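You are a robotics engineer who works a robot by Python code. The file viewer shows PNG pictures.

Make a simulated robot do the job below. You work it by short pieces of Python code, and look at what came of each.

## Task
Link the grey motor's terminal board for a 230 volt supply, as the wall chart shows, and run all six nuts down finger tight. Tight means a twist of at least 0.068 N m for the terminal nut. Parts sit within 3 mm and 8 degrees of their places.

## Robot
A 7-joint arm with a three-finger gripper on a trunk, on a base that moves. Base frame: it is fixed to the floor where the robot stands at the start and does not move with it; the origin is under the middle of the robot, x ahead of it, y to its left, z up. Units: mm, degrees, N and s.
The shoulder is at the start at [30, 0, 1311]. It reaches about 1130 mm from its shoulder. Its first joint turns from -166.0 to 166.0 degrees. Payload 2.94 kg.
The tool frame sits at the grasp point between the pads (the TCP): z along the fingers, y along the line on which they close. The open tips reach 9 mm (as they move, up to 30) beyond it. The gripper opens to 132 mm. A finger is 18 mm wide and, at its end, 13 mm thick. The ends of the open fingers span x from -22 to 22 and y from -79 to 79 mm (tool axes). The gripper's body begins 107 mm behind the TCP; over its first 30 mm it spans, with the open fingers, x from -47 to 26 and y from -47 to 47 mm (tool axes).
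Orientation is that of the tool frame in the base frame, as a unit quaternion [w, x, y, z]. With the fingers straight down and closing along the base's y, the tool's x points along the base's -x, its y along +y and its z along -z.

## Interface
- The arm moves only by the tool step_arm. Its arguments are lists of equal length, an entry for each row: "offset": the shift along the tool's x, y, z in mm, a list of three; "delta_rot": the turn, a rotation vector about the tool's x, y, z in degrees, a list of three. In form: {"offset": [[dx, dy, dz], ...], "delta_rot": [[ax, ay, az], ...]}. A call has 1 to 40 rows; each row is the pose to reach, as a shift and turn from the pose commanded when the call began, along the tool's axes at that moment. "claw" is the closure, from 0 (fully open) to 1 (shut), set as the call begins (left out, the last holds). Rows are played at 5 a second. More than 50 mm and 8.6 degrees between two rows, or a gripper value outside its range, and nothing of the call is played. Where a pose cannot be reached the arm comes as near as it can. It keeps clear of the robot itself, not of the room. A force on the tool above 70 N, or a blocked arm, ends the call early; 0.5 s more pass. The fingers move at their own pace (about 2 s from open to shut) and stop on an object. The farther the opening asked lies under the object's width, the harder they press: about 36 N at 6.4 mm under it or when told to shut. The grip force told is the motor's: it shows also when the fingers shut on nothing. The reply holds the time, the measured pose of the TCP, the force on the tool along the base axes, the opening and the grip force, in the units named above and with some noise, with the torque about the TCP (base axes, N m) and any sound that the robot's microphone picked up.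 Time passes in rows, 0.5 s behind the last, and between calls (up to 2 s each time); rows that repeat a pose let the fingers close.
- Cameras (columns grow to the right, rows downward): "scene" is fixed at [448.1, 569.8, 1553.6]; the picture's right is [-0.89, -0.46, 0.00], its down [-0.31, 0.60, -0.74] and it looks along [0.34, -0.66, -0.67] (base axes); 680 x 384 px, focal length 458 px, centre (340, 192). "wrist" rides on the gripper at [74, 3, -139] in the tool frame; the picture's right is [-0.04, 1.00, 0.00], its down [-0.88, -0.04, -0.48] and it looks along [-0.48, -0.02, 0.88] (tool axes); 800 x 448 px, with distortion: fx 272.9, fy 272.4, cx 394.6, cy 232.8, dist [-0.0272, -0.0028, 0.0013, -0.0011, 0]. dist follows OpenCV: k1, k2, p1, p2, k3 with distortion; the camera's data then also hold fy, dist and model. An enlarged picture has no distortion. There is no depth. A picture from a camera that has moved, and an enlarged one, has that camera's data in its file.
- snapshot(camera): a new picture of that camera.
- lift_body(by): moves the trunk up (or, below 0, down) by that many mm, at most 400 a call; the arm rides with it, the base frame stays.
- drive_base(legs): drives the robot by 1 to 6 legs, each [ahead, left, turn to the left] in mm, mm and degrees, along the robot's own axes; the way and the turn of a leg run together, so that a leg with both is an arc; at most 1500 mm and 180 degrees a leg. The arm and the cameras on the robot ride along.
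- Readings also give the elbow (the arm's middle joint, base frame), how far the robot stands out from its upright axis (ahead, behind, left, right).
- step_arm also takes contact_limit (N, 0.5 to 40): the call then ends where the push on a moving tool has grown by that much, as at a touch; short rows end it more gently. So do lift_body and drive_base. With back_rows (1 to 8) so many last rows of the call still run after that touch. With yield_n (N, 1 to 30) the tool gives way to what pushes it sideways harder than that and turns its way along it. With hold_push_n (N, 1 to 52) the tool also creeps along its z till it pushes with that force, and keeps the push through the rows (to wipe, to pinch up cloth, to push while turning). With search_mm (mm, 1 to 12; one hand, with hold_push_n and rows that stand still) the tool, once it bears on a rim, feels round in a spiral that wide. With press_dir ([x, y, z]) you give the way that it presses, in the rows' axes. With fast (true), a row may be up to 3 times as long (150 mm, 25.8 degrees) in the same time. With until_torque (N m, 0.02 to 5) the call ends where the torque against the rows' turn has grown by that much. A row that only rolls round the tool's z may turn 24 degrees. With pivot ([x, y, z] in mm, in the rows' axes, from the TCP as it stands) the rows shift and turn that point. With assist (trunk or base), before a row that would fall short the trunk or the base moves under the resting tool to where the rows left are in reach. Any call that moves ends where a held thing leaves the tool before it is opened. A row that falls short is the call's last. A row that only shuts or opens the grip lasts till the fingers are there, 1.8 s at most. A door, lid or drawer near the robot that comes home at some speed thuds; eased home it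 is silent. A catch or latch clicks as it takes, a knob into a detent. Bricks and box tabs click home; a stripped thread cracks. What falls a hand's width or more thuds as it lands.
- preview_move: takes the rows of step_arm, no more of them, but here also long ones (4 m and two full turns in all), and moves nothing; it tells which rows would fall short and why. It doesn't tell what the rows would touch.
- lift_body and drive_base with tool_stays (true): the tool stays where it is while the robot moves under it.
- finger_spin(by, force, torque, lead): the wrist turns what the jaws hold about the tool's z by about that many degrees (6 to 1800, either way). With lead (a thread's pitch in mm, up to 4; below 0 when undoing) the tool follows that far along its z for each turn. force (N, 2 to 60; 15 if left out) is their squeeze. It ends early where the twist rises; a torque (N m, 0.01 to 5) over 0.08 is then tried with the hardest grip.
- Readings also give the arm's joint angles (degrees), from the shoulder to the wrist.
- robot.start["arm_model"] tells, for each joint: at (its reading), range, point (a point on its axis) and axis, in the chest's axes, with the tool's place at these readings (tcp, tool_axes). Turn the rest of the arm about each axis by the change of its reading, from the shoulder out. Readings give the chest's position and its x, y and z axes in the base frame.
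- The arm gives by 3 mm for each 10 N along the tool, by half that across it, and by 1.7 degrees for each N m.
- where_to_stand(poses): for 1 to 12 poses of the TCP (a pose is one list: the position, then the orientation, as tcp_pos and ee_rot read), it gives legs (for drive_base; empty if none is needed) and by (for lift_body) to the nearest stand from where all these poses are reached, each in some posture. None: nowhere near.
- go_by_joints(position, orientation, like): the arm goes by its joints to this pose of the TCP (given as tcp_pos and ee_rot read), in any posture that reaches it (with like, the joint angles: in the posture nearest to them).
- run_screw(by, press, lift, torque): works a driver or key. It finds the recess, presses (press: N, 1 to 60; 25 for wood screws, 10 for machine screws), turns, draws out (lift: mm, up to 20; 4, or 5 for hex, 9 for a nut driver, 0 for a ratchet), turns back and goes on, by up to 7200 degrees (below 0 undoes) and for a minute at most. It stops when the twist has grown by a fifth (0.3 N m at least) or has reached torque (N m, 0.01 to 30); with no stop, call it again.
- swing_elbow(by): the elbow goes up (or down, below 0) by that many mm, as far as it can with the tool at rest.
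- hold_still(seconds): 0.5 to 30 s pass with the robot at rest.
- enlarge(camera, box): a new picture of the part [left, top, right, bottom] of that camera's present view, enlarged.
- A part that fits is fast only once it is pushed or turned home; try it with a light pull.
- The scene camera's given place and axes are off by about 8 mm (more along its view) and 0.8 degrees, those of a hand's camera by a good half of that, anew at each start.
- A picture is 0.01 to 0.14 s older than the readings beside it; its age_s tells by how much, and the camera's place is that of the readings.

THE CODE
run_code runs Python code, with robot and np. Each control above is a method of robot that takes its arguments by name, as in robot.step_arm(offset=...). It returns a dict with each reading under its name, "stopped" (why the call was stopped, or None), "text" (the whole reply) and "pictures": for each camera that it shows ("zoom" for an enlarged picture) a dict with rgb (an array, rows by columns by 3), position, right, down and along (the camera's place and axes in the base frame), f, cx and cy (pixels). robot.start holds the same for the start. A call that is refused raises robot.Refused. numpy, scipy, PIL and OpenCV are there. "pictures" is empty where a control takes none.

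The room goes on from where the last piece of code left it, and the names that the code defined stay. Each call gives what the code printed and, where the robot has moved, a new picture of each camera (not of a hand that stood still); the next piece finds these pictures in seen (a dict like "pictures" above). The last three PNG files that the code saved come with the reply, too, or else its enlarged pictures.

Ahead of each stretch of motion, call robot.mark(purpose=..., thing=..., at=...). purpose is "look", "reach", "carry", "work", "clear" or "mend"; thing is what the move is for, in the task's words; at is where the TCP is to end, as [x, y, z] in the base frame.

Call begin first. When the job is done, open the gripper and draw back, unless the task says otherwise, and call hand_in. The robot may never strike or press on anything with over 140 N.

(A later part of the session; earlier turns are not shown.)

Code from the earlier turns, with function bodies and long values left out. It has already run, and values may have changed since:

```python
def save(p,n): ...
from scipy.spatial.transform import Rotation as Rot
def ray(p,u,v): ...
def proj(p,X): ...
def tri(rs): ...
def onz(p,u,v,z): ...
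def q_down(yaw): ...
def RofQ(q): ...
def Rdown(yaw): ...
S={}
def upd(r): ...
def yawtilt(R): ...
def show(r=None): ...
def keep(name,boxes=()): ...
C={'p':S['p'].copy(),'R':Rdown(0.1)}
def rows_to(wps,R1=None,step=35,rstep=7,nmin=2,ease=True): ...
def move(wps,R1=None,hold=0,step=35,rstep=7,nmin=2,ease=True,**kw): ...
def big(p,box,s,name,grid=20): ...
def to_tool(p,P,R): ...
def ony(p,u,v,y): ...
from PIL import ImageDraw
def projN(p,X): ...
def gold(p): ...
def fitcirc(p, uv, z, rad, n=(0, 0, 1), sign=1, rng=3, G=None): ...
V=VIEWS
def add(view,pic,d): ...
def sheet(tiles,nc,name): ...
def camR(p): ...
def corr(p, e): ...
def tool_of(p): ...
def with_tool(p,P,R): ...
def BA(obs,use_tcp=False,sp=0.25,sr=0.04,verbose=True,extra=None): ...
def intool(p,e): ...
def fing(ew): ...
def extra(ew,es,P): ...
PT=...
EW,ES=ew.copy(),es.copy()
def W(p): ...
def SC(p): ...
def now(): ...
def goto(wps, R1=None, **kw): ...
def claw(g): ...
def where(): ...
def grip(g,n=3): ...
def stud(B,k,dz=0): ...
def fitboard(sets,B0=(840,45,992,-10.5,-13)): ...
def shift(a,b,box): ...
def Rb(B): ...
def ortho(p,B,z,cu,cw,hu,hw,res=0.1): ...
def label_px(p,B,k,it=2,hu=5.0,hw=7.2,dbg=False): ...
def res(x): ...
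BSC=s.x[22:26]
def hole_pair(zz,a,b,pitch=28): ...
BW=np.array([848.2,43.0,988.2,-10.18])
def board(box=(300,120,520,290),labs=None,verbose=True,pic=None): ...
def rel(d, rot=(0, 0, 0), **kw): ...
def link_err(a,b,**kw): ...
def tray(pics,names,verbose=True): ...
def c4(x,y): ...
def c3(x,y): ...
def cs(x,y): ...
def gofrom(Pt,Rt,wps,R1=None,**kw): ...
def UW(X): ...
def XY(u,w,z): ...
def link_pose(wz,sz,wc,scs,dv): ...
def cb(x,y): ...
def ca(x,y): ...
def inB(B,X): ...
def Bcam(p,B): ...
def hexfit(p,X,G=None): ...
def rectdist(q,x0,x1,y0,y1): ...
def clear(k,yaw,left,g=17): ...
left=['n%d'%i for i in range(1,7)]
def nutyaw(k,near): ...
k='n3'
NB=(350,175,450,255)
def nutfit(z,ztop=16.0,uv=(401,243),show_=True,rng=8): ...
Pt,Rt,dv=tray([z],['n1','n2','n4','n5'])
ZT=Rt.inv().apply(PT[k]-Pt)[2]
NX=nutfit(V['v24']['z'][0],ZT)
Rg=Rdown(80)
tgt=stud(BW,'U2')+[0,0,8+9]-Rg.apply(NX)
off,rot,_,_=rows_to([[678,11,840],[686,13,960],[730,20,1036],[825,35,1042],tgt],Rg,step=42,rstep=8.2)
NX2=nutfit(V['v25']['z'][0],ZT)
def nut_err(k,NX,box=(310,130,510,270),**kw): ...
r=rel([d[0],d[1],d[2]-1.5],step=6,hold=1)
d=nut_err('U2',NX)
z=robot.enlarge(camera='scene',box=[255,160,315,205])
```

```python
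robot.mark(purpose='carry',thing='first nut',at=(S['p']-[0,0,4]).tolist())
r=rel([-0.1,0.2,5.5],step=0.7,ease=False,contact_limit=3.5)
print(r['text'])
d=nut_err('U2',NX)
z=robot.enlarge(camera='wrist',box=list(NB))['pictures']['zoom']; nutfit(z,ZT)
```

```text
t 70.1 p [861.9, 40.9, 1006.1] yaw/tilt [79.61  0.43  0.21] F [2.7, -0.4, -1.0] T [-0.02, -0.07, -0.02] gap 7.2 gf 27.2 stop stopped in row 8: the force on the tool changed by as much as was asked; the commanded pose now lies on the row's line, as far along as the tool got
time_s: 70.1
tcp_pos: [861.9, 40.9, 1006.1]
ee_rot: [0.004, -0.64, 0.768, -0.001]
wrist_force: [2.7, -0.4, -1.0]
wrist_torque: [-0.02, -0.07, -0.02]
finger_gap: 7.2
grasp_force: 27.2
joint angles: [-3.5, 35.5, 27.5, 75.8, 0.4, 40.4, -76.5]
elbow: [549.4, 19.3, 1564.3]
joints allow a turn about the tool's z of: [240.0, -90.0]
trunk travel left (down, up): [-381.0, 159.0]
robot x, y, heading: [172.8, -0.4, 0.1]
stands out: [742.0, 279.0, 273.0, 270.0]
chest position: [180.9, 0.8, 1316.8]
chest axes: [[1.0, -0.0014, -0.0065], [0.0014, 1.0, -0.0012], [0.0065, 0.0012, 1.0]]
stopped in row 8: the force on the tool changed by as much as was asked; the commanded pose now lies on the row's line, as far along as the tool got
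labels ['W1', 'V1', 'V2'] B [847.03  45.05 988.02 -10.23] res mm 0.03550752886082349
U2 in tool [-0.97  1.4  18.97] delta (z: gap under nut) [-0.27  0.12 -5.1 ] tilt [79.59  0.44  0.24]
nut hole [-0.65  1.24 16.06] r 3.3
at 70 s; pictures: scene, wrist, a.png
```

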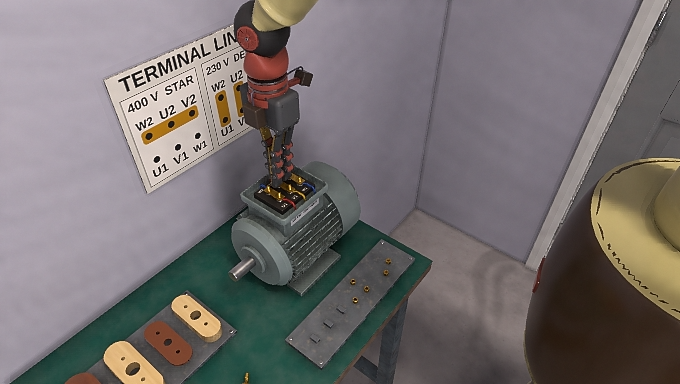

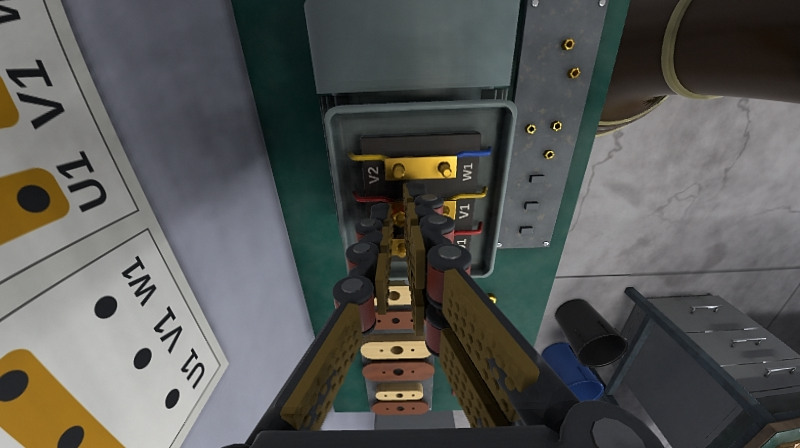

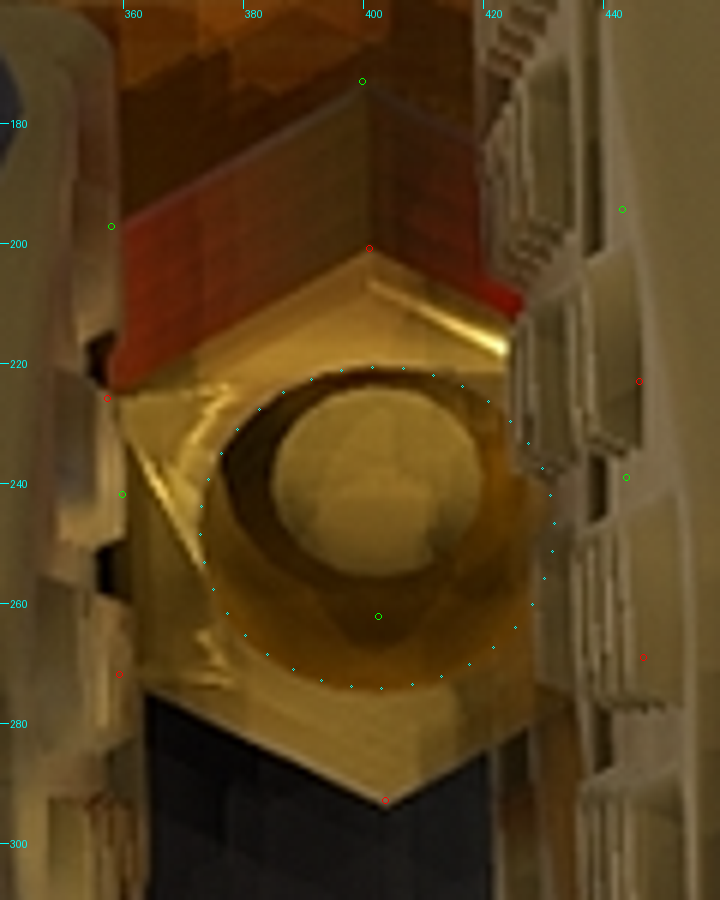

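```python
robot.mark(purpose='work',thing='first nut',at=(S['p']-[0,0,1.5]).tolist())
r=rel([-0.1,0.1,2.0],step=0.5,ease=False,hold=2,contact_limit=5)
print(r['text'])
d=nut_err('U2',NX)
z=robot.enlarge(camera='scene',box=[255,160,315,205])
z=robot.enlarge(camera='wrist',box=list(NB))['pictures']['zoom']; nutfit(z,ZT)
```

```text
t 71.6 p [861.9, 40.9, 1006.1] yaw/tilt [79.61  0.51  0.28] F [3.5, 1.0, 3.3] T [0.07, -0.02, -0.02] gap 7.2 gf 27.0 stop None
time_s: 71.6
tcp_pos: [861.9, 40.9, 1006.1]
ee_rot: [0.005, -0.64, 0.768, -0.001]
wrist_force: [3.5, 1.0, 3.3]
mean force: [3.87, 0.49, 3.06]
wrist_torque: [0.07, -0.02, -0.02]
finger_gap: 7.2
grasp_force: 27.0
joint angles: [-3.4, 35.5, 27.5, 75.8, 0.5, 40.3, -76.7]
elbow: [552.7, 18.8, 1562.4]
joints allow a turn about the tool's z of: [240.0, -90.0]
trunk travel left (down, up): [-381.0, 159.0]
robot x, y, heading: [172.8, -0.4, 0.1]
stands out: [742.0, 279.0, 273.0, 270.0]
chest position: [180.5, 1.0, 1316.8]
chest axes: [[1.0, -0.0014, -0.0062], [0.0014, 1.0, -0.0014], [0.0062, 0.0014, 1.0]]
labels ['W1', 'V1', 'V2'] B [847.07  45.04 988.   -10.23] res mm 0.035772311927326834
U2 in tool [-0.98  1.42 18.94] delta (z: gap under nut) [-0.27  0.15 -5.12] tilt [79.56  0.52  0.35]
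nut hole [-0.69  1.33 16.06] r 3.35
at 72 s; pictures: scene, wrist, a.png
```

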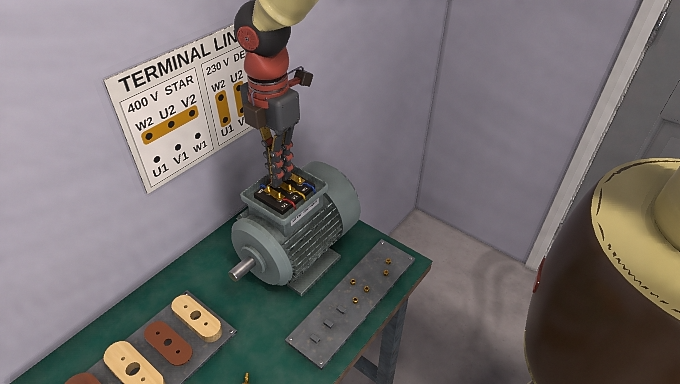

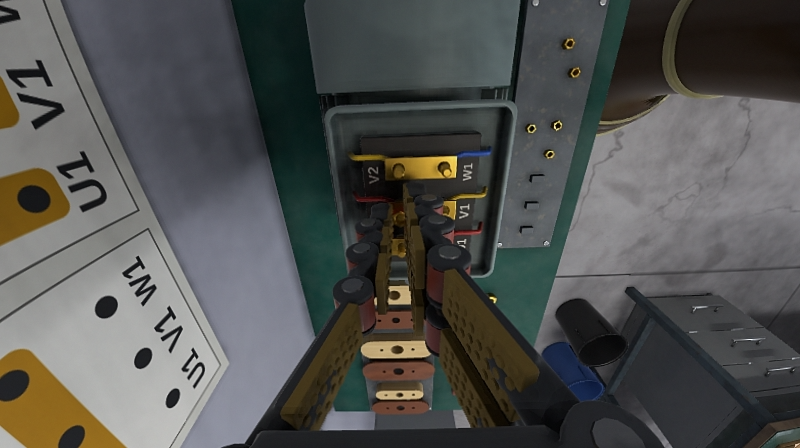

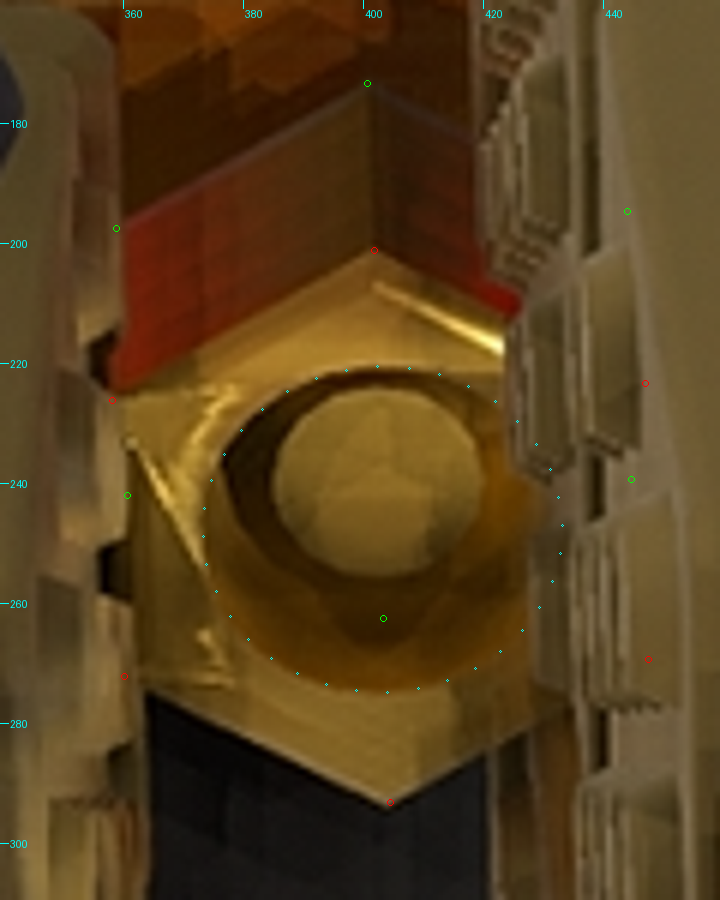

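```python
zs1=robot.enlarge(camera='scene',box=[258,160,303,195])['pictures']['zoom']
B,P,R,z=board(box=(310,130,510,270))
def scene_in_tool(zs,B,P,R):
    # scene camera tied to the board, then put into the tool frame
    b=Bcam(SC(zs),BSC); q=dict(b); q['position']=B[:3]+Rb(B).apply(b['position'])
    for k_ in('right','down','along'): q[k_]=Rb(B).apply(b[k_])
    return to_tool(q,P,R)
def wire(q,zs,name,g,box,s,sides):
    im=big(zs,box,s,name); d=ImageDraw.Draw(im)
    def ln(a,b,col):
        A,Bq=(projN(q,[a,b])-box[:2]+.5)*s; d.line([*A,*Bq],fill=col)
    for x,sg in sides:
        for zz in(12,16,20,24): ln([x,sg*g/2,zz],[x,sg*(g/2+13),zz],(0,255,0) if zz==20 else (255,0,0))
        for yy in(0,4,8,13): ln([x,sg*(g/2+yy),12],[x,sg*(g/2+yy),24],(0,200,255))
    im.save(name)
wire(scene_in_tool(zs1,B,P,R),zs1,'a.png',7.2,(180,60,460,260),5,[(-22.4,1),(-9.4,-1)])
B_,P_,R_,_=board(pic=V['v21']['z'][0])
wire(scene_in_tool(V['v21']['z'][1],B_,P_,R_),V['v21']['z'][1],'b.png',50,(60,20,380,210),4,[(22.4,1),(9.4,-1)])
```

```text
labels ['W1', 'V1', 'V2'] B [847.07  45.04 988.   -10.23] res mm 0.036736596793356
labels ['W1', 'U1'] B [847.04  42.66 987.65 -10.18] res mm 0.0037367550983363933
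at 72 s; pictures: a.png, b.png
```

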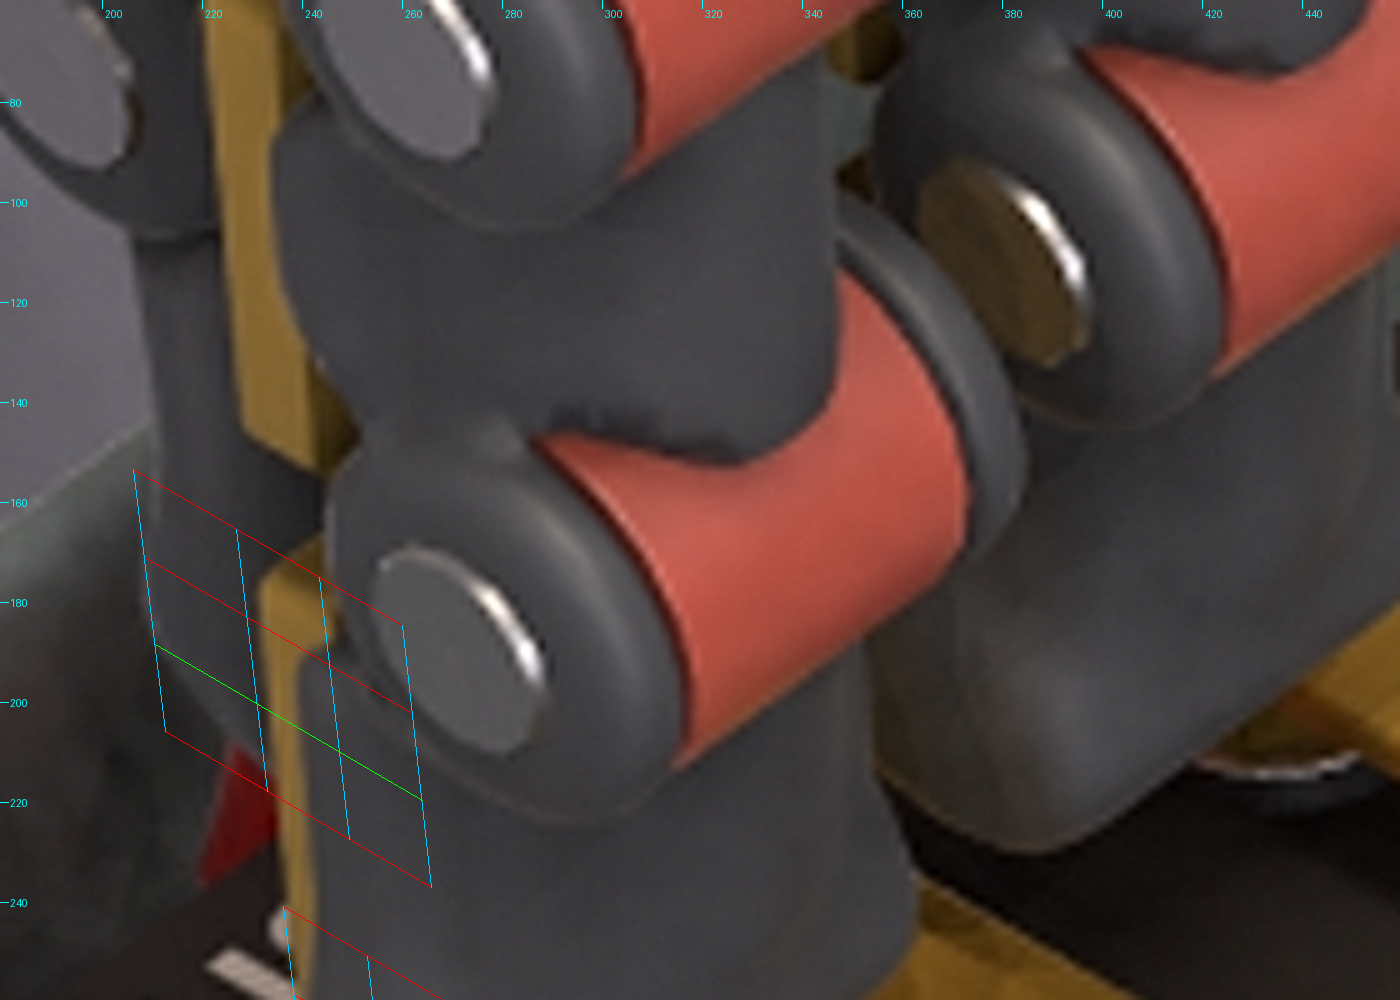

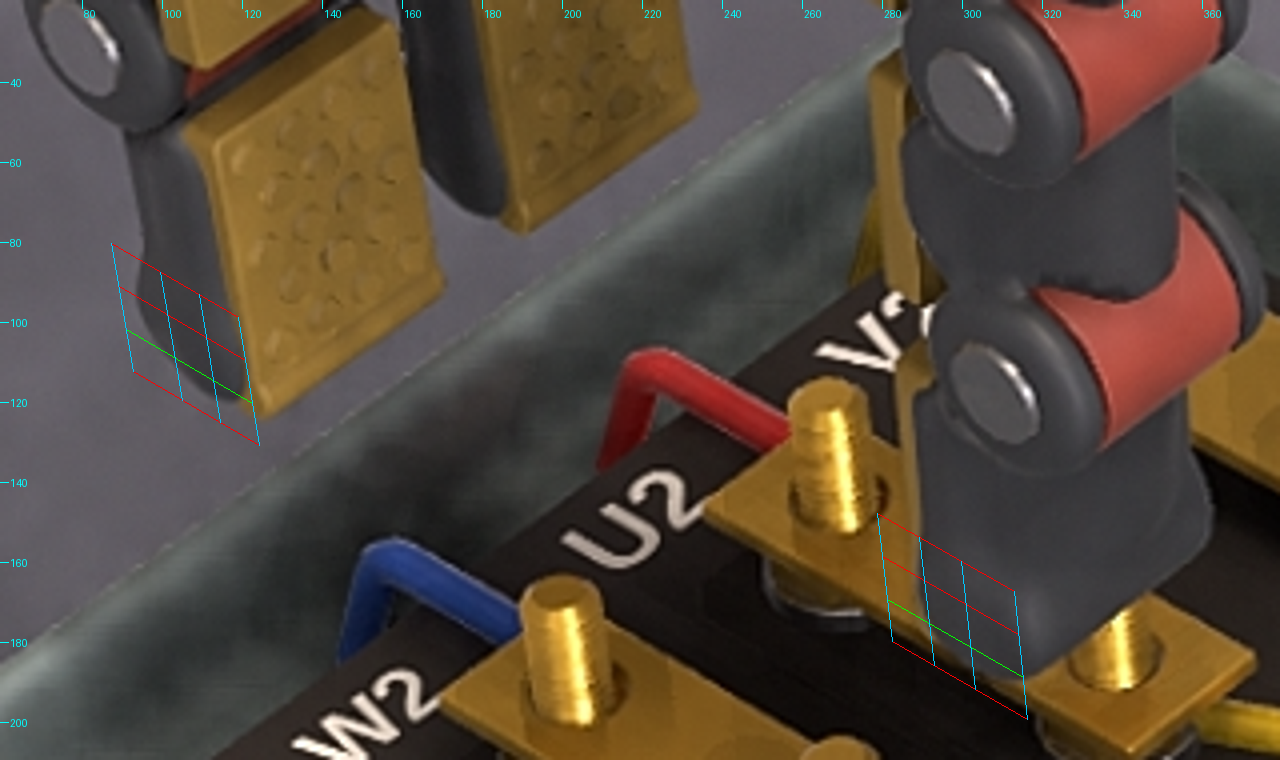

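```python
def arc_rows(dyaw,n,piv,dz=0.0,shift=(0,0,0)):
    # dyaw>0: clockwise from above (about the tool's +z), round the point piv of the tool
    piv=np.array([piv[0],piv[1],0.]); off=[];rot=[]
    for i in range(1,n+1):
        s=i/n; Rr=Rot.from_euler('z',dyaw*s,degrees=True)
        off.append((piv-Rr.apply(piv)+np.array([0,0,dz*s])+np.array(shift)*s).tolist()); rot.append([0,0,dyaw*s])
    return off,rot
def play(off,rot,quiet=False,**kw):
    r=upd(robot.step_arm(offset=off,delta_rot=rot,**kw))
    if r['stopped'] is None:
        C['p']=C['p']+C['R'].apply(off[-1]); C['R']=C['R']*Rot.from_rotvec(rot[-1],degrees=True)
    else: C['p']=S['p'].copy(); C['R']=S['R']
    if not quiet: show(r)
    return r
def seat(k,verbose=True,box=(310,130,510,270)):
    B,P,R,z=board(box=box,verbose=verbose); s=R.inv().apply(stud(B,k)-P); return s,R
robot.mark(purpose='work',thing='first nut',at=S['p'].tolist())
off,rot=arc_rows(16,3,NX,shift=C['R'].inv().apply([0.4,0,0]))
r=play(off,rot,until_torque=0.08)
print(seat('U2')[0])
z=robot.enlarge(camera='wrist',box=list(NB))['pictures']['zoom']; nutfit(z,ZT)
```

```text
t 72.8 p [861.9, 40.5, 1006.0] yaw/tilt [63.85  0.39  0.24] F [2.3, -1.6, 5.0] T [0.0, 0.0, 0.01] gap 7.2 gf 27.1 stop None
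labels ['W1', 'V1', 'U1', 'V2'] B [847.17  44.72 988.11 -10.31] res mm 0.14210793354634793
[-0.72  1.34 18.49]
nut hole [-0.71  1.37 16.06] r 3.34
at 73 s; pictures: scene, wrist, a.png
```

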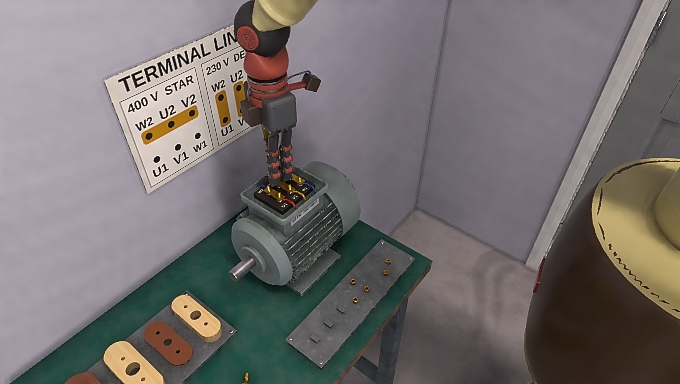

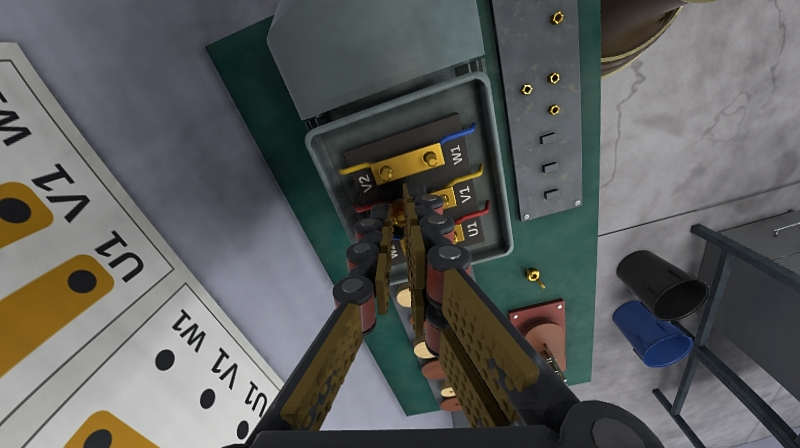

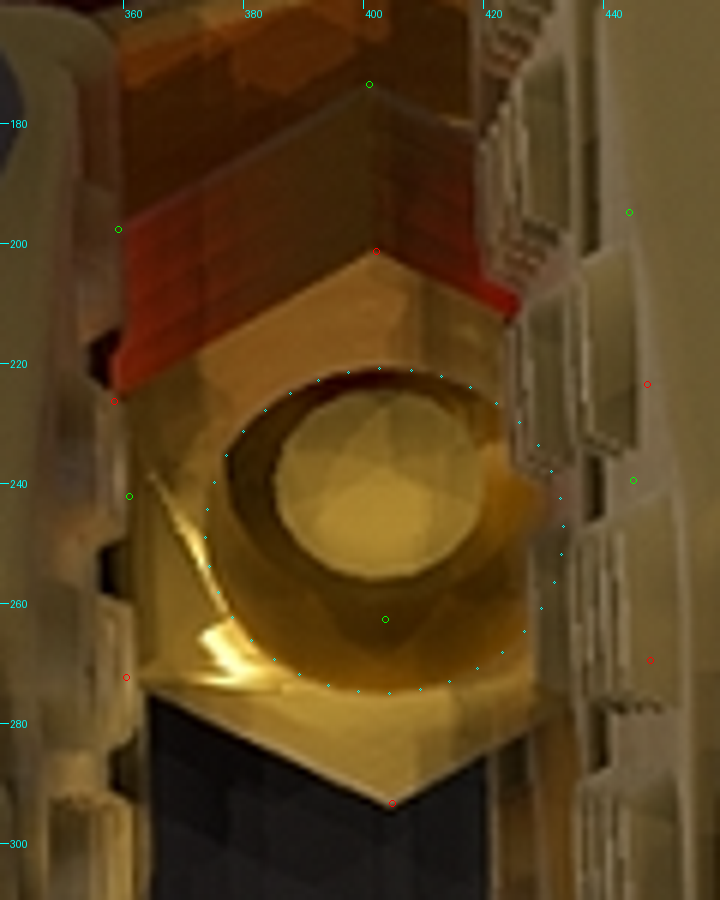

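```python
PIV=np.array([-0.7,1.3,0])
o,ro=arc_rows(60,3,PIV,shift=Rot.from_euler('z',60,degrees=True).apply([0,0.6,0]))
off=[[0,0,0],[0,0,-7]]+[(np.array(a)+[0,0,-7]).tolist() for a in o]+[(np.array(o[-1])+[0,0,-2.0]).tolist()]*2
rot=[[0,0,0]]*2+ro+[ro[-1]]*2
r=play(off,rot,claw=claw(13.2),fast=True)
s,R=seat('U2'); print(s,yawtilt(R))
v=keep('v26',[('wrist',list(NB)),('scene',[255,160,315,205])])
```

```text
t 75.4 p [860.6, 41.0, 1006.8] yaw/tilt [3.67 0.11 0.12] F [1.4, 0.6, -0.8] T [0.02, -0.01, 0.05] gap 13.6 gf 0.0 stop None
labels ['W1', 'V1', 'U1'] B [848.21  44.03 988.16 -10.14] res mm 0.02328804563771744
[-1.82 -0.36 18.84] (np.float64(3.569818501833366), np.float64(-0.04129509908145208), np.float64(0.22415403826169694))
at 75 s; pictures: scene, wrist, 224_zoom.png, 226_zoom.png, 227_zoom.png
```

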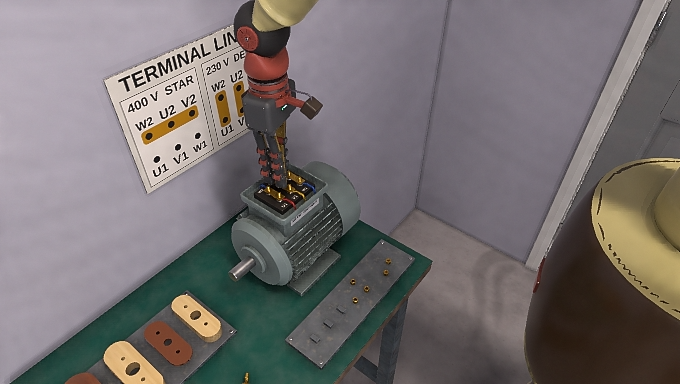

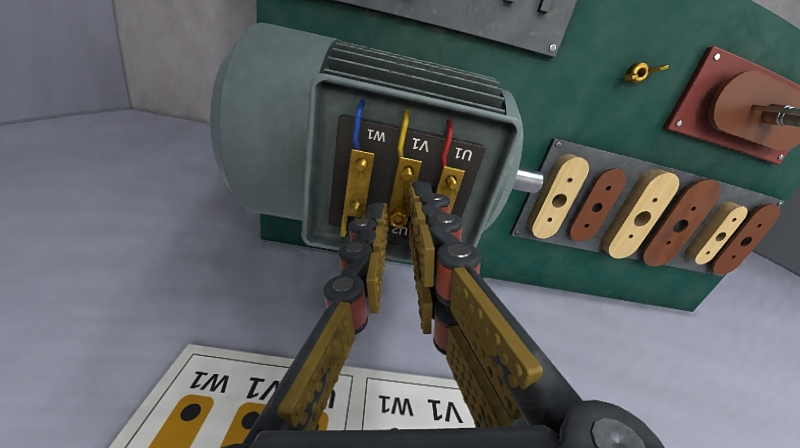

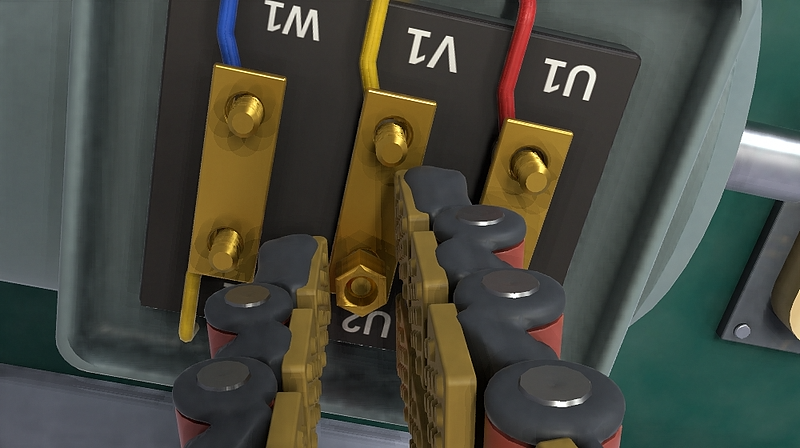

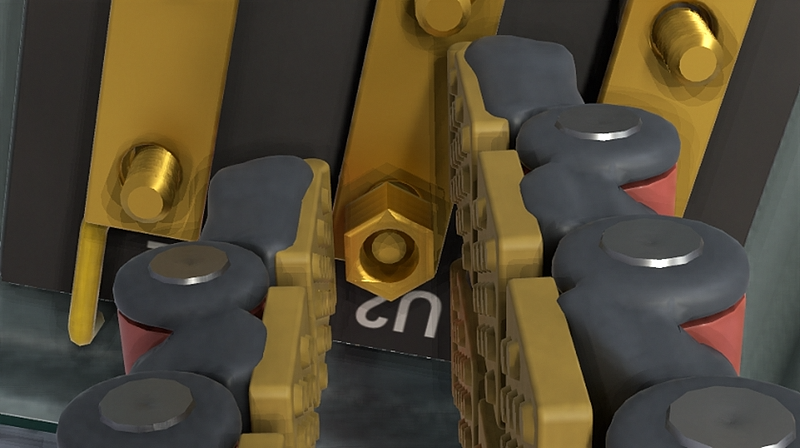

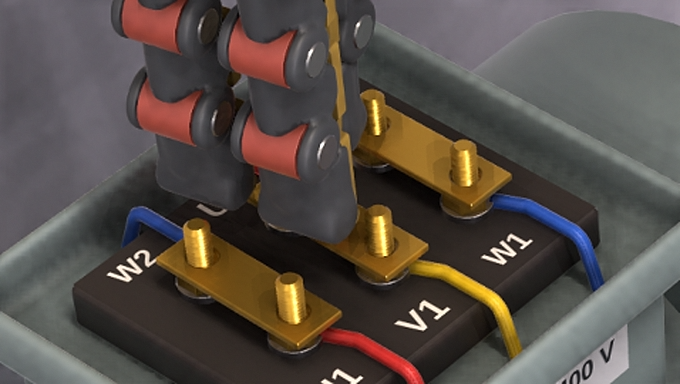

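```python
import os,glob
def nut_h(k,B,P,R,z=None,h0=2.0):
    z=robot.enlarge(camera='wrist',box=list(NB))['pictures']['zoom'] if z is None else z
    t=intool(z,EW); s=R.inv().apply(stud(B,k)-P); X=s-[0,0,h0]
    c,rr,_=fitcirc(t,projN(t,X)[0],X[2],3.3,rng=9)
    o,dr=ray(t,*c); zz=o[2]+dr[2]*(s[0]-o[0])/dr[0]
    return s[2]-zz,rr,z
B,P,R,_=board(box=(310,130,510,270)); print(nut_h('U2',B,P,R)[:2])
r=rel([s[0]+0.7,s[1]-0.9,0])
print(seat('U2')[0])
CL=claw(4.2); OP=claw(13.2)
o,ro=arc_rows(51,3,PIV,dz=0.5)
try:
    r=play([[0,0,0]]+o,[[0,0,0]]+ro,claw=CL,until_torque=0.07)
except robot.Refused as e: print('refused',e)
print(seat('U2')[0])
```

```text
labels ['W1', 'V1', 'U1'] B [848.21  44.03 988.16 -10.14] res mm 0.023195906918905527
(np.float64(2.226779229443583), np.float64(3.358686289294599))
t 76.1 p [860.6, 40.8, 1006.7] yaw/tilt [ 3.67 -0.01  0.23] F [-0.2, 0.1, -0.9] T [0.02, 0.0, 0.0] gap 13.6 gf 0.1 stop None
labels ['V1', 'U1'] B [847.54  43.99 987.97 -10.17] res mm 0.0025593886932603134
[-0.69  1.25 18.16]
t 78.0 p [860.2, 40.7, 1006.3] yaw/tilt [-47.39   0.16  -0.2 ] F [-1.7, -1.9, 0.6] T [-0.04, 0.05, 0.0] gap 7.1 gf 24.3 stop None
labels ['W1', 'V1', 'W2'] B [848.02  43.43 988.26 -10.15] res mm 0.011174111691674862
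[-0.88  1.18 18.32]
at 78 s; pictures: scene, wrist, 230_zoom.png, 232_zoom.png, 234_zoom.png
```

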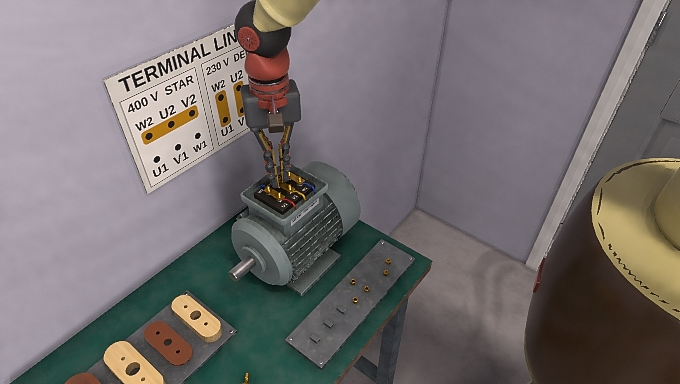

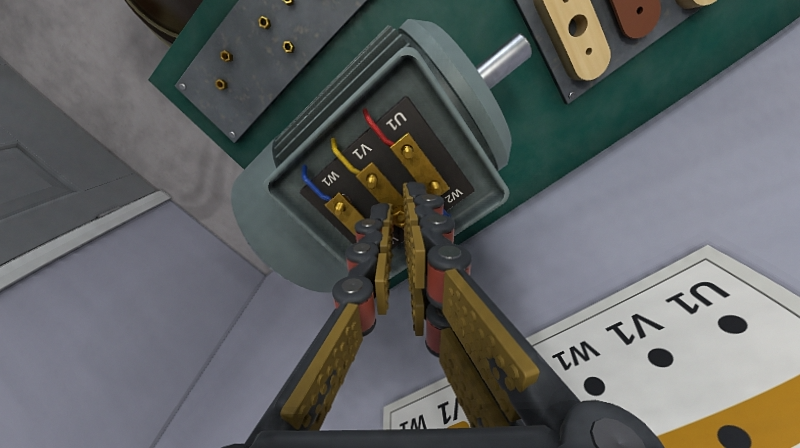

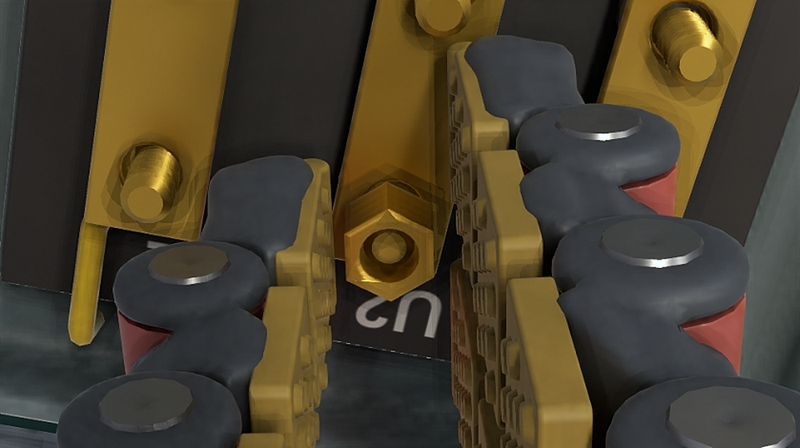

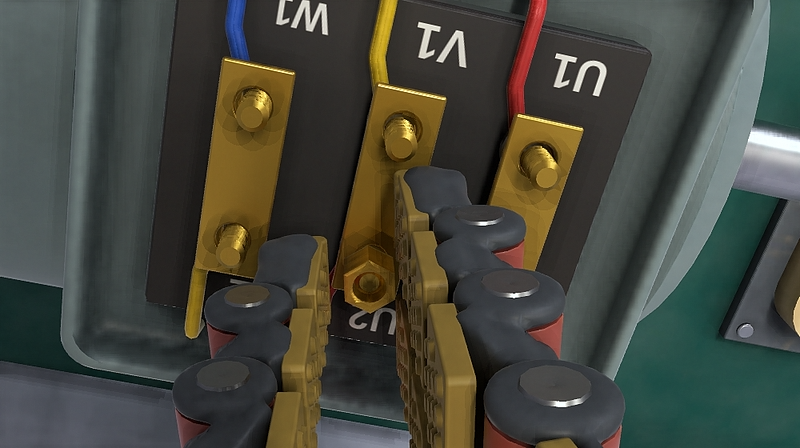

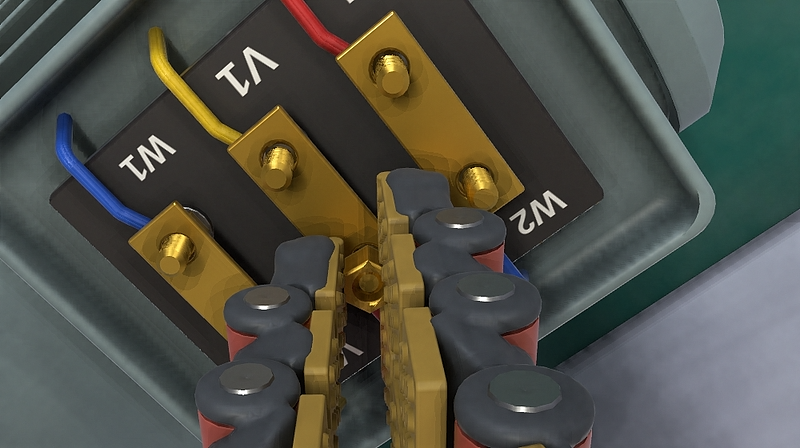

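```python
BB=(290,115,510,265)
def look(k,h0):
    B,P,R,_=board(box=BB,verbose=False); s=R.inv().apply(stud(B,k)-P); h,rr,z=nut_h(k,B,P,R,h0=h0)
    return s,h,R,z
def back(a,corr=(0,0,0),n=3):
    o,ro=arc_rows(-a,n,PIV,shift=Rot.from_euler('z',-a,degrees=True).apply(corr))
    return play([[0,0,0]]+o,[[0,0,0]]+ro,claw=OP,quiet=True)
def fwd(a,dz,n=3,tq=0.07):
    o,ro=arc_rows(a,n,PIV,dz=dz)
    return play([[0,0,0]]+o,[[0,0,0]]+ro,claw=CL,until_torque=tq,quiet=True)
h=2.2; cor=np.zeros(3)
for i in range(6):
    rb=back(51,cor); s,h,R,z=look('U2',h)
    cor=np.array([s[0]+0.7,s[1]-1.0,0])*0.5
    r=fwd(51,0.17)
    print(i,'open',rb['finger_gap'],rb['wrist_force'],'s',s,'h %.2f'%h,'yaw %.1f'%yawtilt(R)[0],'| closed',r['finger_gap'],r['grasp_force'],r['wrist_force'],r['wrist_torque'],r['stopped'],r['time_s'])
    if r['stopped']: break
save(z,'a.png')
```

```text
0 open 13.6 [0.1, -0.3, -0.6] s [-0.92  1.   18.53] h 2.08 yaw 4.1 | closed 7.2 23.3 [0.5, -2.4, 0.2] [-0.03, -0.01, -0.01] None 82.2
1 open 13.5 [-0.1, 0.5, 0.1] s [-1.13  1.64 17.78] h 1.90 yaw 3.6 | closed 7.1 21.4 [0.2, -0.3, 0.1] [-0.04, 0.07, -0.01] None 86.5
2 open 13.6 [-0.1, -0.2, 0.2] s [-1.    1.17 17.76] h 1.75 yaw 3.8 | closed 7.1 22.8 [-0.4, -1.7, -0.4] [-0.05, 0.05, 0.03] None 90.1
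3 open 13.6 [0.1, 0.3, -0.4] s [-0.74  0.72 17.9 ] h 1.60 yaw 4.1 | closed 7.7 21.9 [-2.2, -1.6, 1.5] [-0.09, 0.03, -0.01] None 93.4
4 open 13.4 [0.3, 0.0, 1.0] s [-0.69  0.94 17.55] h 1.43 yaw 4.1 | closed 7.3 21.7 [-1.1, -1.9, 0.0] [0.0, 0.06, 0.02] None 97.1
5 open 13.7 [-0.1, 0.4, 0.0] s [-0.47  1.39 17.39] h 1.29 yaw 4.1 | closed 9.4 22.0 [-0.8, -2.8, 0.1] [0.02, 0.05, 0.01] None 100.6
at 101 s; pictures: scene, wrist, a.png
```

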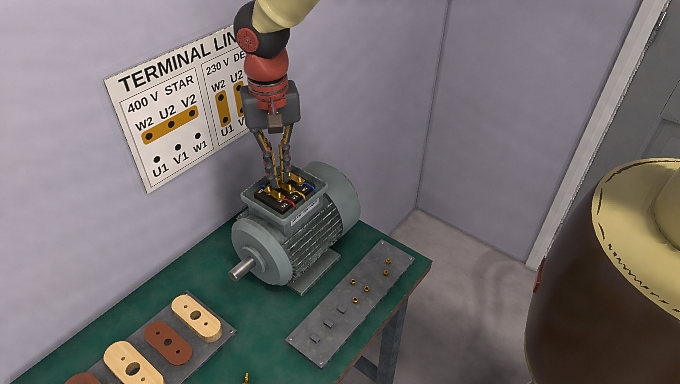

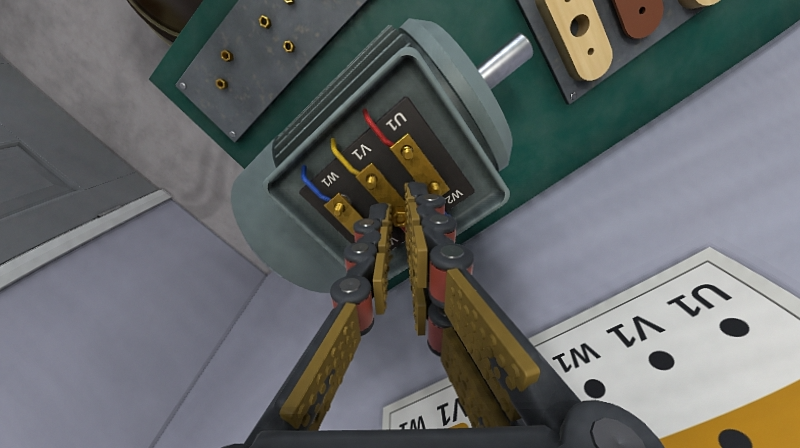

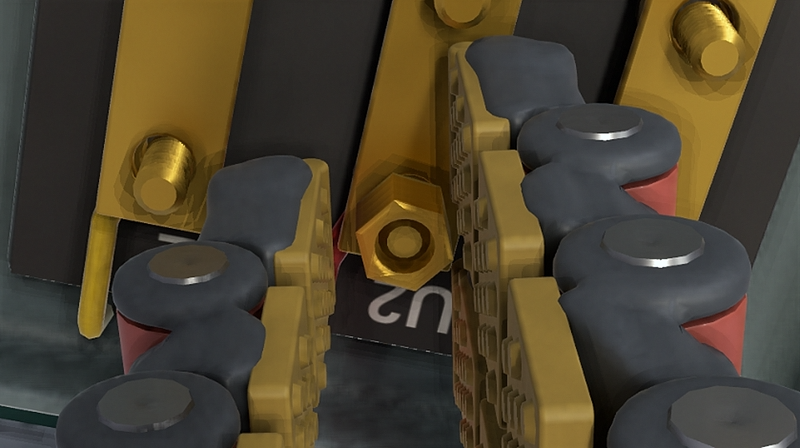

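```python
def run_down(k,a,h,h_end,first_back=True,nmax=40,zt=16.4,n=3,a_back=None):
    cor=np.zeros(3); out=None
    for i in range(nmax):
        if first_back or i>0: rb=back(a_back if (i==0 and a_back) else a,cor,n)
        s,h2,R,z=look(k,h)
        if abs(h2-h)>0.8: print('height jump',h,h2); save(z,'a.png'); return h2,'look'
        h=h2
        if h<h_end: save(z,'a.png'); print('near seat: h %.2f'%h,s); return h,'open'
        cor=np.clip([(s[0]+0.7)*0.5,(s[1]-1.0)*0.5,(s[2]-h-zt)*0.4],-0.6,0.6)
        r=fwd(a,a/340,n)
        print(i,'s',s,'h %.2f'%h,'yaw %.1f'%yawtilt(R)[0],'| gap',r['finger_gap'],r['grasp_force'],r['wrist_force'],r['wrist_torque'][2],r['stopped'] or '')
        h-=a/350
        if r['stopped']: save(z,'a.png'); return h,'stopped'
    return h,'closed'
h,st=run_down('U2',52,1.15,-1.25,a_back=51)
print(h,st,S['r']['time_s'])
```

```text
0 s [-0.35  1.42 17.66] h 1.12 yaw 4.0 | gap 9.1 23.2 [-1.1, -1.3, -1.0] -0.02 
1 s [-1.14  1.07 17.03] h 1.04 yaw 3.9 | gap 7.7 20.3 [-0.2, -2.7, 0.5] 0.03 
2 s [-0.62  0.61 16.66] h 0.91 yaw 3.7 | gap 7.4 23.6 [-1.7, -1.9, 0.4] 0.03 
3 s [-1.08  0.92 17.11] h 0.75 yaw 3.7 | gap 7.6 15.3 [0.0, -1.3, 0.4] 0.03 
4 s [-0.73  0.99 16.95] h 0.57 yaw 3.9 | gap 7.0 27.1 [0.3, -1.4, -0.3] 0.0 
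5 s [-1.13  0.85 17.03] h 0.38 yaw 4.1 | gap 7.2 22.5 [1.2, -2.9, -0.1] -0.02 
6 s [-0.74  0.86 15.78] h 0.23 yaw 4.0 | gap 8.9 22.3 [-0.2, -0.3, 0.2] 0.01 
7 s [-0.86  0.98 15.77] h 0.15 yaw 4.0 | gap 9.1 23.4 [-1.2, -0.8, -0.8] 0.05 
8 s [-0.87  1.16 16.08] h 0.01 yaw 3.8 | gap 7.9 19.2 [-0.9, -1.7, 0.7] -0.05 
9 s [-0.86  0.66 16.74] h -0.16 yaw 4.0 | gap 7.0 27.6 [-2.5, -1.8, 0.6] -0.01 
10 s [-0.12  1.76 16.42] h -0.25 yaw 3.8 | gap 7.4 22.6 [-2.4, -2.2, -0.5] 0.02 
11 s [-0.61  0.11 15.84] h -0.35 yaw 4.3 | gap 7.4 21.7 [-1.5, -2.3, 0.7] 0.03 
12 s [-0.73  1.25 15.53] h -0.54 yaw 4.0 | gap 7.4 20.8 [0.8, -1.7, -0.3] 0.0 
13 s [-1.23  1.12 15.92] h -0.72 yaw 3.7 | gap 7.1 21.8 [0.0, -4.7, 0.6] -0.03 
14 s [-0.75  0.77 15.21] h -0.93 yaw 3.9 | gap 7.1 19.9 [0.7, -4.5, 1.0] -0.02 
15 s [-1.15  0.66 15.32] h -1.05 yaw 3.9 | gap 7.2 23.0 [-0.2, -3.6, 0.6] -0.03 
16 s [-0.29  1.16 14.92] h -1.23 yaw 3.9 | gap 7.1 23.3 [-1.5, -1.4, 0.4] 0.01 
near seat: h -1.39 [-1.07  0.76 14.52]
-1.3850993715449746 open 163.1
at 163 s; pictures: scene, wrist, a.png
```

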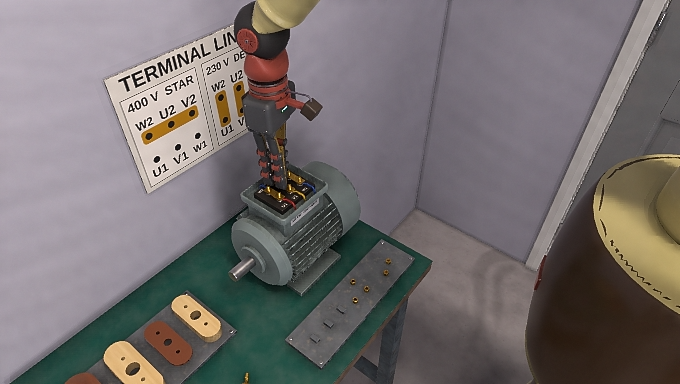

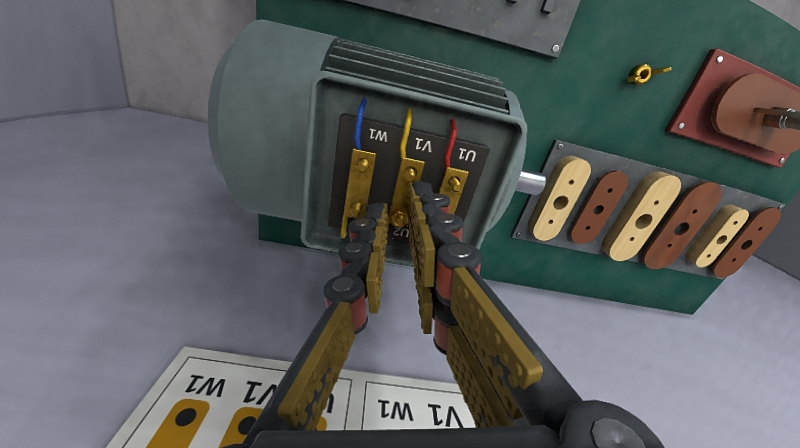

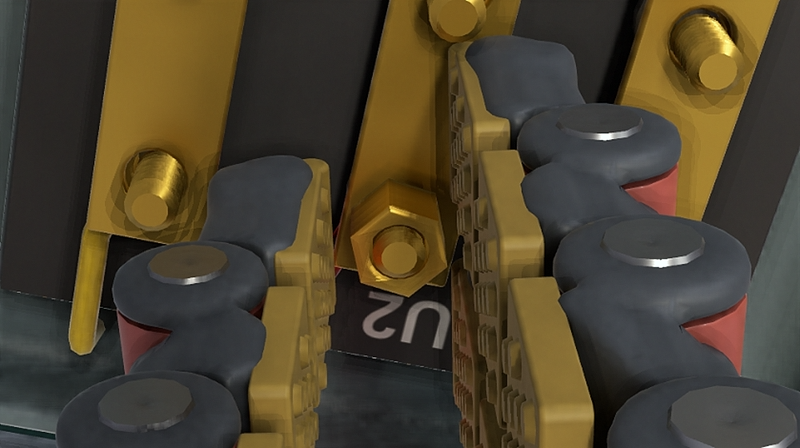

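```python
def slow(a,n=9,tq=0.1):
    o,ro=arc_rows(a,n,PIV,dz=a/360); y0=yawtilt(C['R'])[0]; p0,R0=C['p'].copy(),C['R']
    r=play([[0,0,0]]+o,[[0,0,0]]+ro,claw=claw(2.0),until_torque=tq,quiet=True)
    print('turned %.1f'%(y0-yawtilt(S['R'])[0]),'gap',r['finger_gap'],r['grasp_force'],r['wrist_force'],r['wrist_torque'],r['stopped'])
    return r
for i in range(4):
    r=slow(52)
    if r['stopped']: break
    back(52); s,h,R,z=look('U2',h-0.15); print('h %.2f'%h,s)
print(r['text'])
```

```text
turned 52.4 gap 7.0 35.8 [0.7, -4.7, 0.5] [-0.1, -0.04, 0.02] None
h -1.48 [-0.72  0.63 14.89]
turned 47.0 gap 6.9 36.1 [1.4, -1.3, -0.1] [0.02, -0.01, 0.0] stopped in row 10: the torque grew by the amount asked; the commanded pose is now the measured one
time_s: 172.6
tcp_pos: [859.6, 40.2, 1001.5]
ee_rot: [0.001, 0.367, 0.93, -0.001]
wrist_force: [1.4, -1.3, -0.1]
wrist_torque: [0.02, -0.01, 0.0]
finger_gap: 6.9
grasp_force: 36.1
joint angles: [-3.6, 35.1, 30.8, 73.2, -0.2, 40.6, 46.7]
elbow: [550.2, 21.2, 1563.2]
joints allow a turn about the tool's z of: [120.0, -210.0]
trunk travel left (down, up): [-388.0, 152.0]
robot x, y, heading: [172.8, -0.4, 0.1]
stands out: [743.0, 279.0, 273.0, 270.0]
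chest position: [179.5, 1.1, 1324.0]
chest axes: [[1.0, -0.0014, -0.0063], [0.0014, 1.0, -0.0011], [0.0063, 0.0011, 1.0]]
stopped in row 10: the torque grew by the amount asked; the commanded pose is now the measured one
at 173 s; pictures: scene, wrist, 335_zoom.png, 336_zoom.png
```

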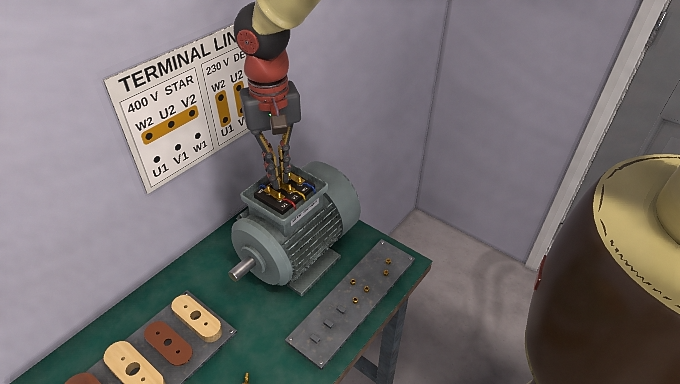

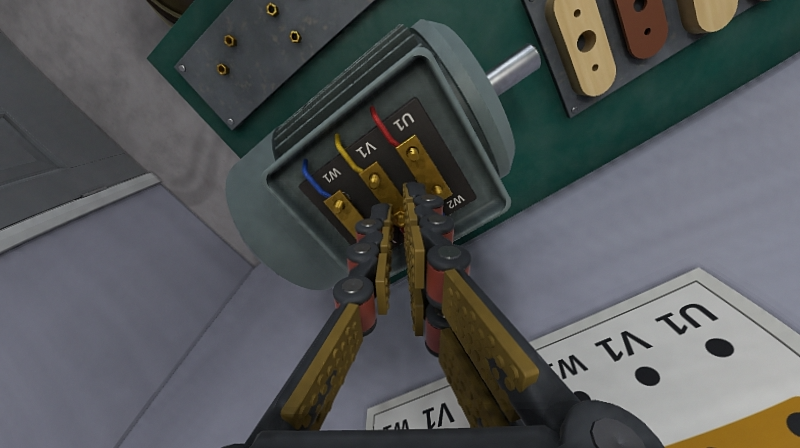

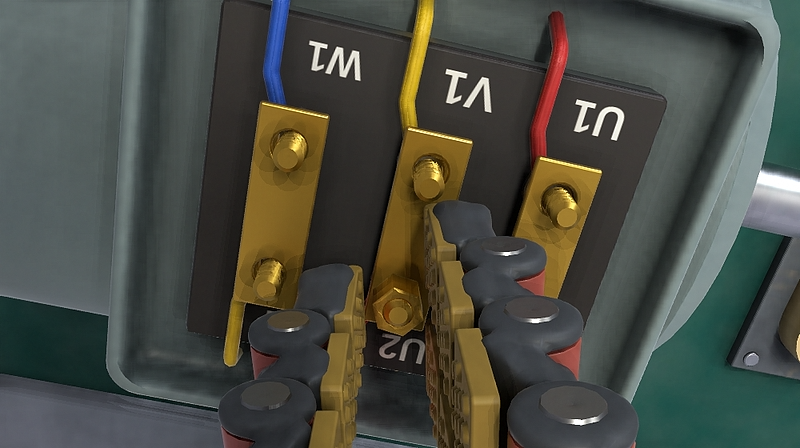

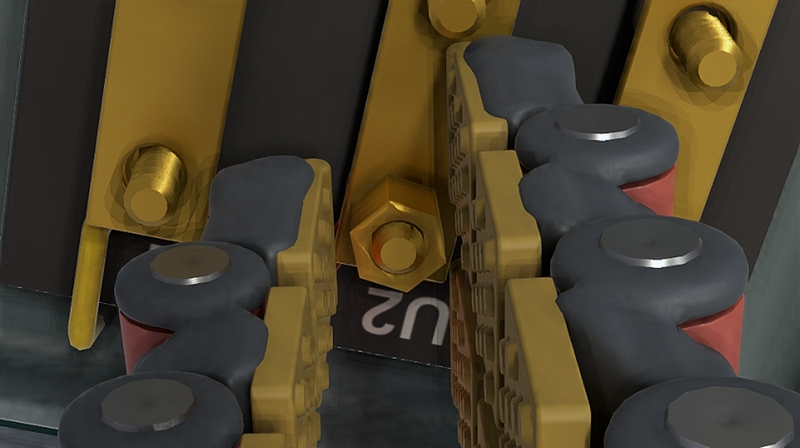

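```python
o,ro=arc_rows(3,5,PIV)
r=play(o+[o[-1]]*2,ro+[ro[-1]]*2,until_torque=0.18)
print(r['text'])
```

```text
t 174.9 p [859.5, 40.2, 1001.5] yaw/tilt [-45.9    0.11  -0.04] F [0.8, -0.7, 0.7] T [-0.01, -0.01, 0.04] gap 6.9 gf 35.9 stop None
time_s: 174.9
tcp_pos: [859.5, 40.2, 1001.5]
ee_rot: [0.001, 0.39, 0.921, 0.0]
wrist_force: [0.8, -0.7, 0.7]
mean force: [0.18, -1.25, -0.65]
wrist_torque: [-0.01, -0.01, 0.04]
finger_gap: 6.9
grasp_force: 35.9
joint angles: [-3.5, 35.0, 30.9, 73.2, 0.0, 40.4, 49.3]
elbow: [549.3, 21.6, 1560.9]
joints allow a turn about the tool's z of: [120.0, -220.0]
trunk travel left (down, up): [-388.0, 152.0]
robot x, y, heading: [172.8, -0.4, 0.1]
stands out: [742.0, 279.0, 273.0, 270.0]
chest position: [179.2, 0.9, 1324.0]
chest axes: [[1.0, -0.0015, -0.0061], [0.0015, 1.0, -0.001], [0.0061, 0.001, 1.0]]
at 175 s; pictures: scene, wrist
```

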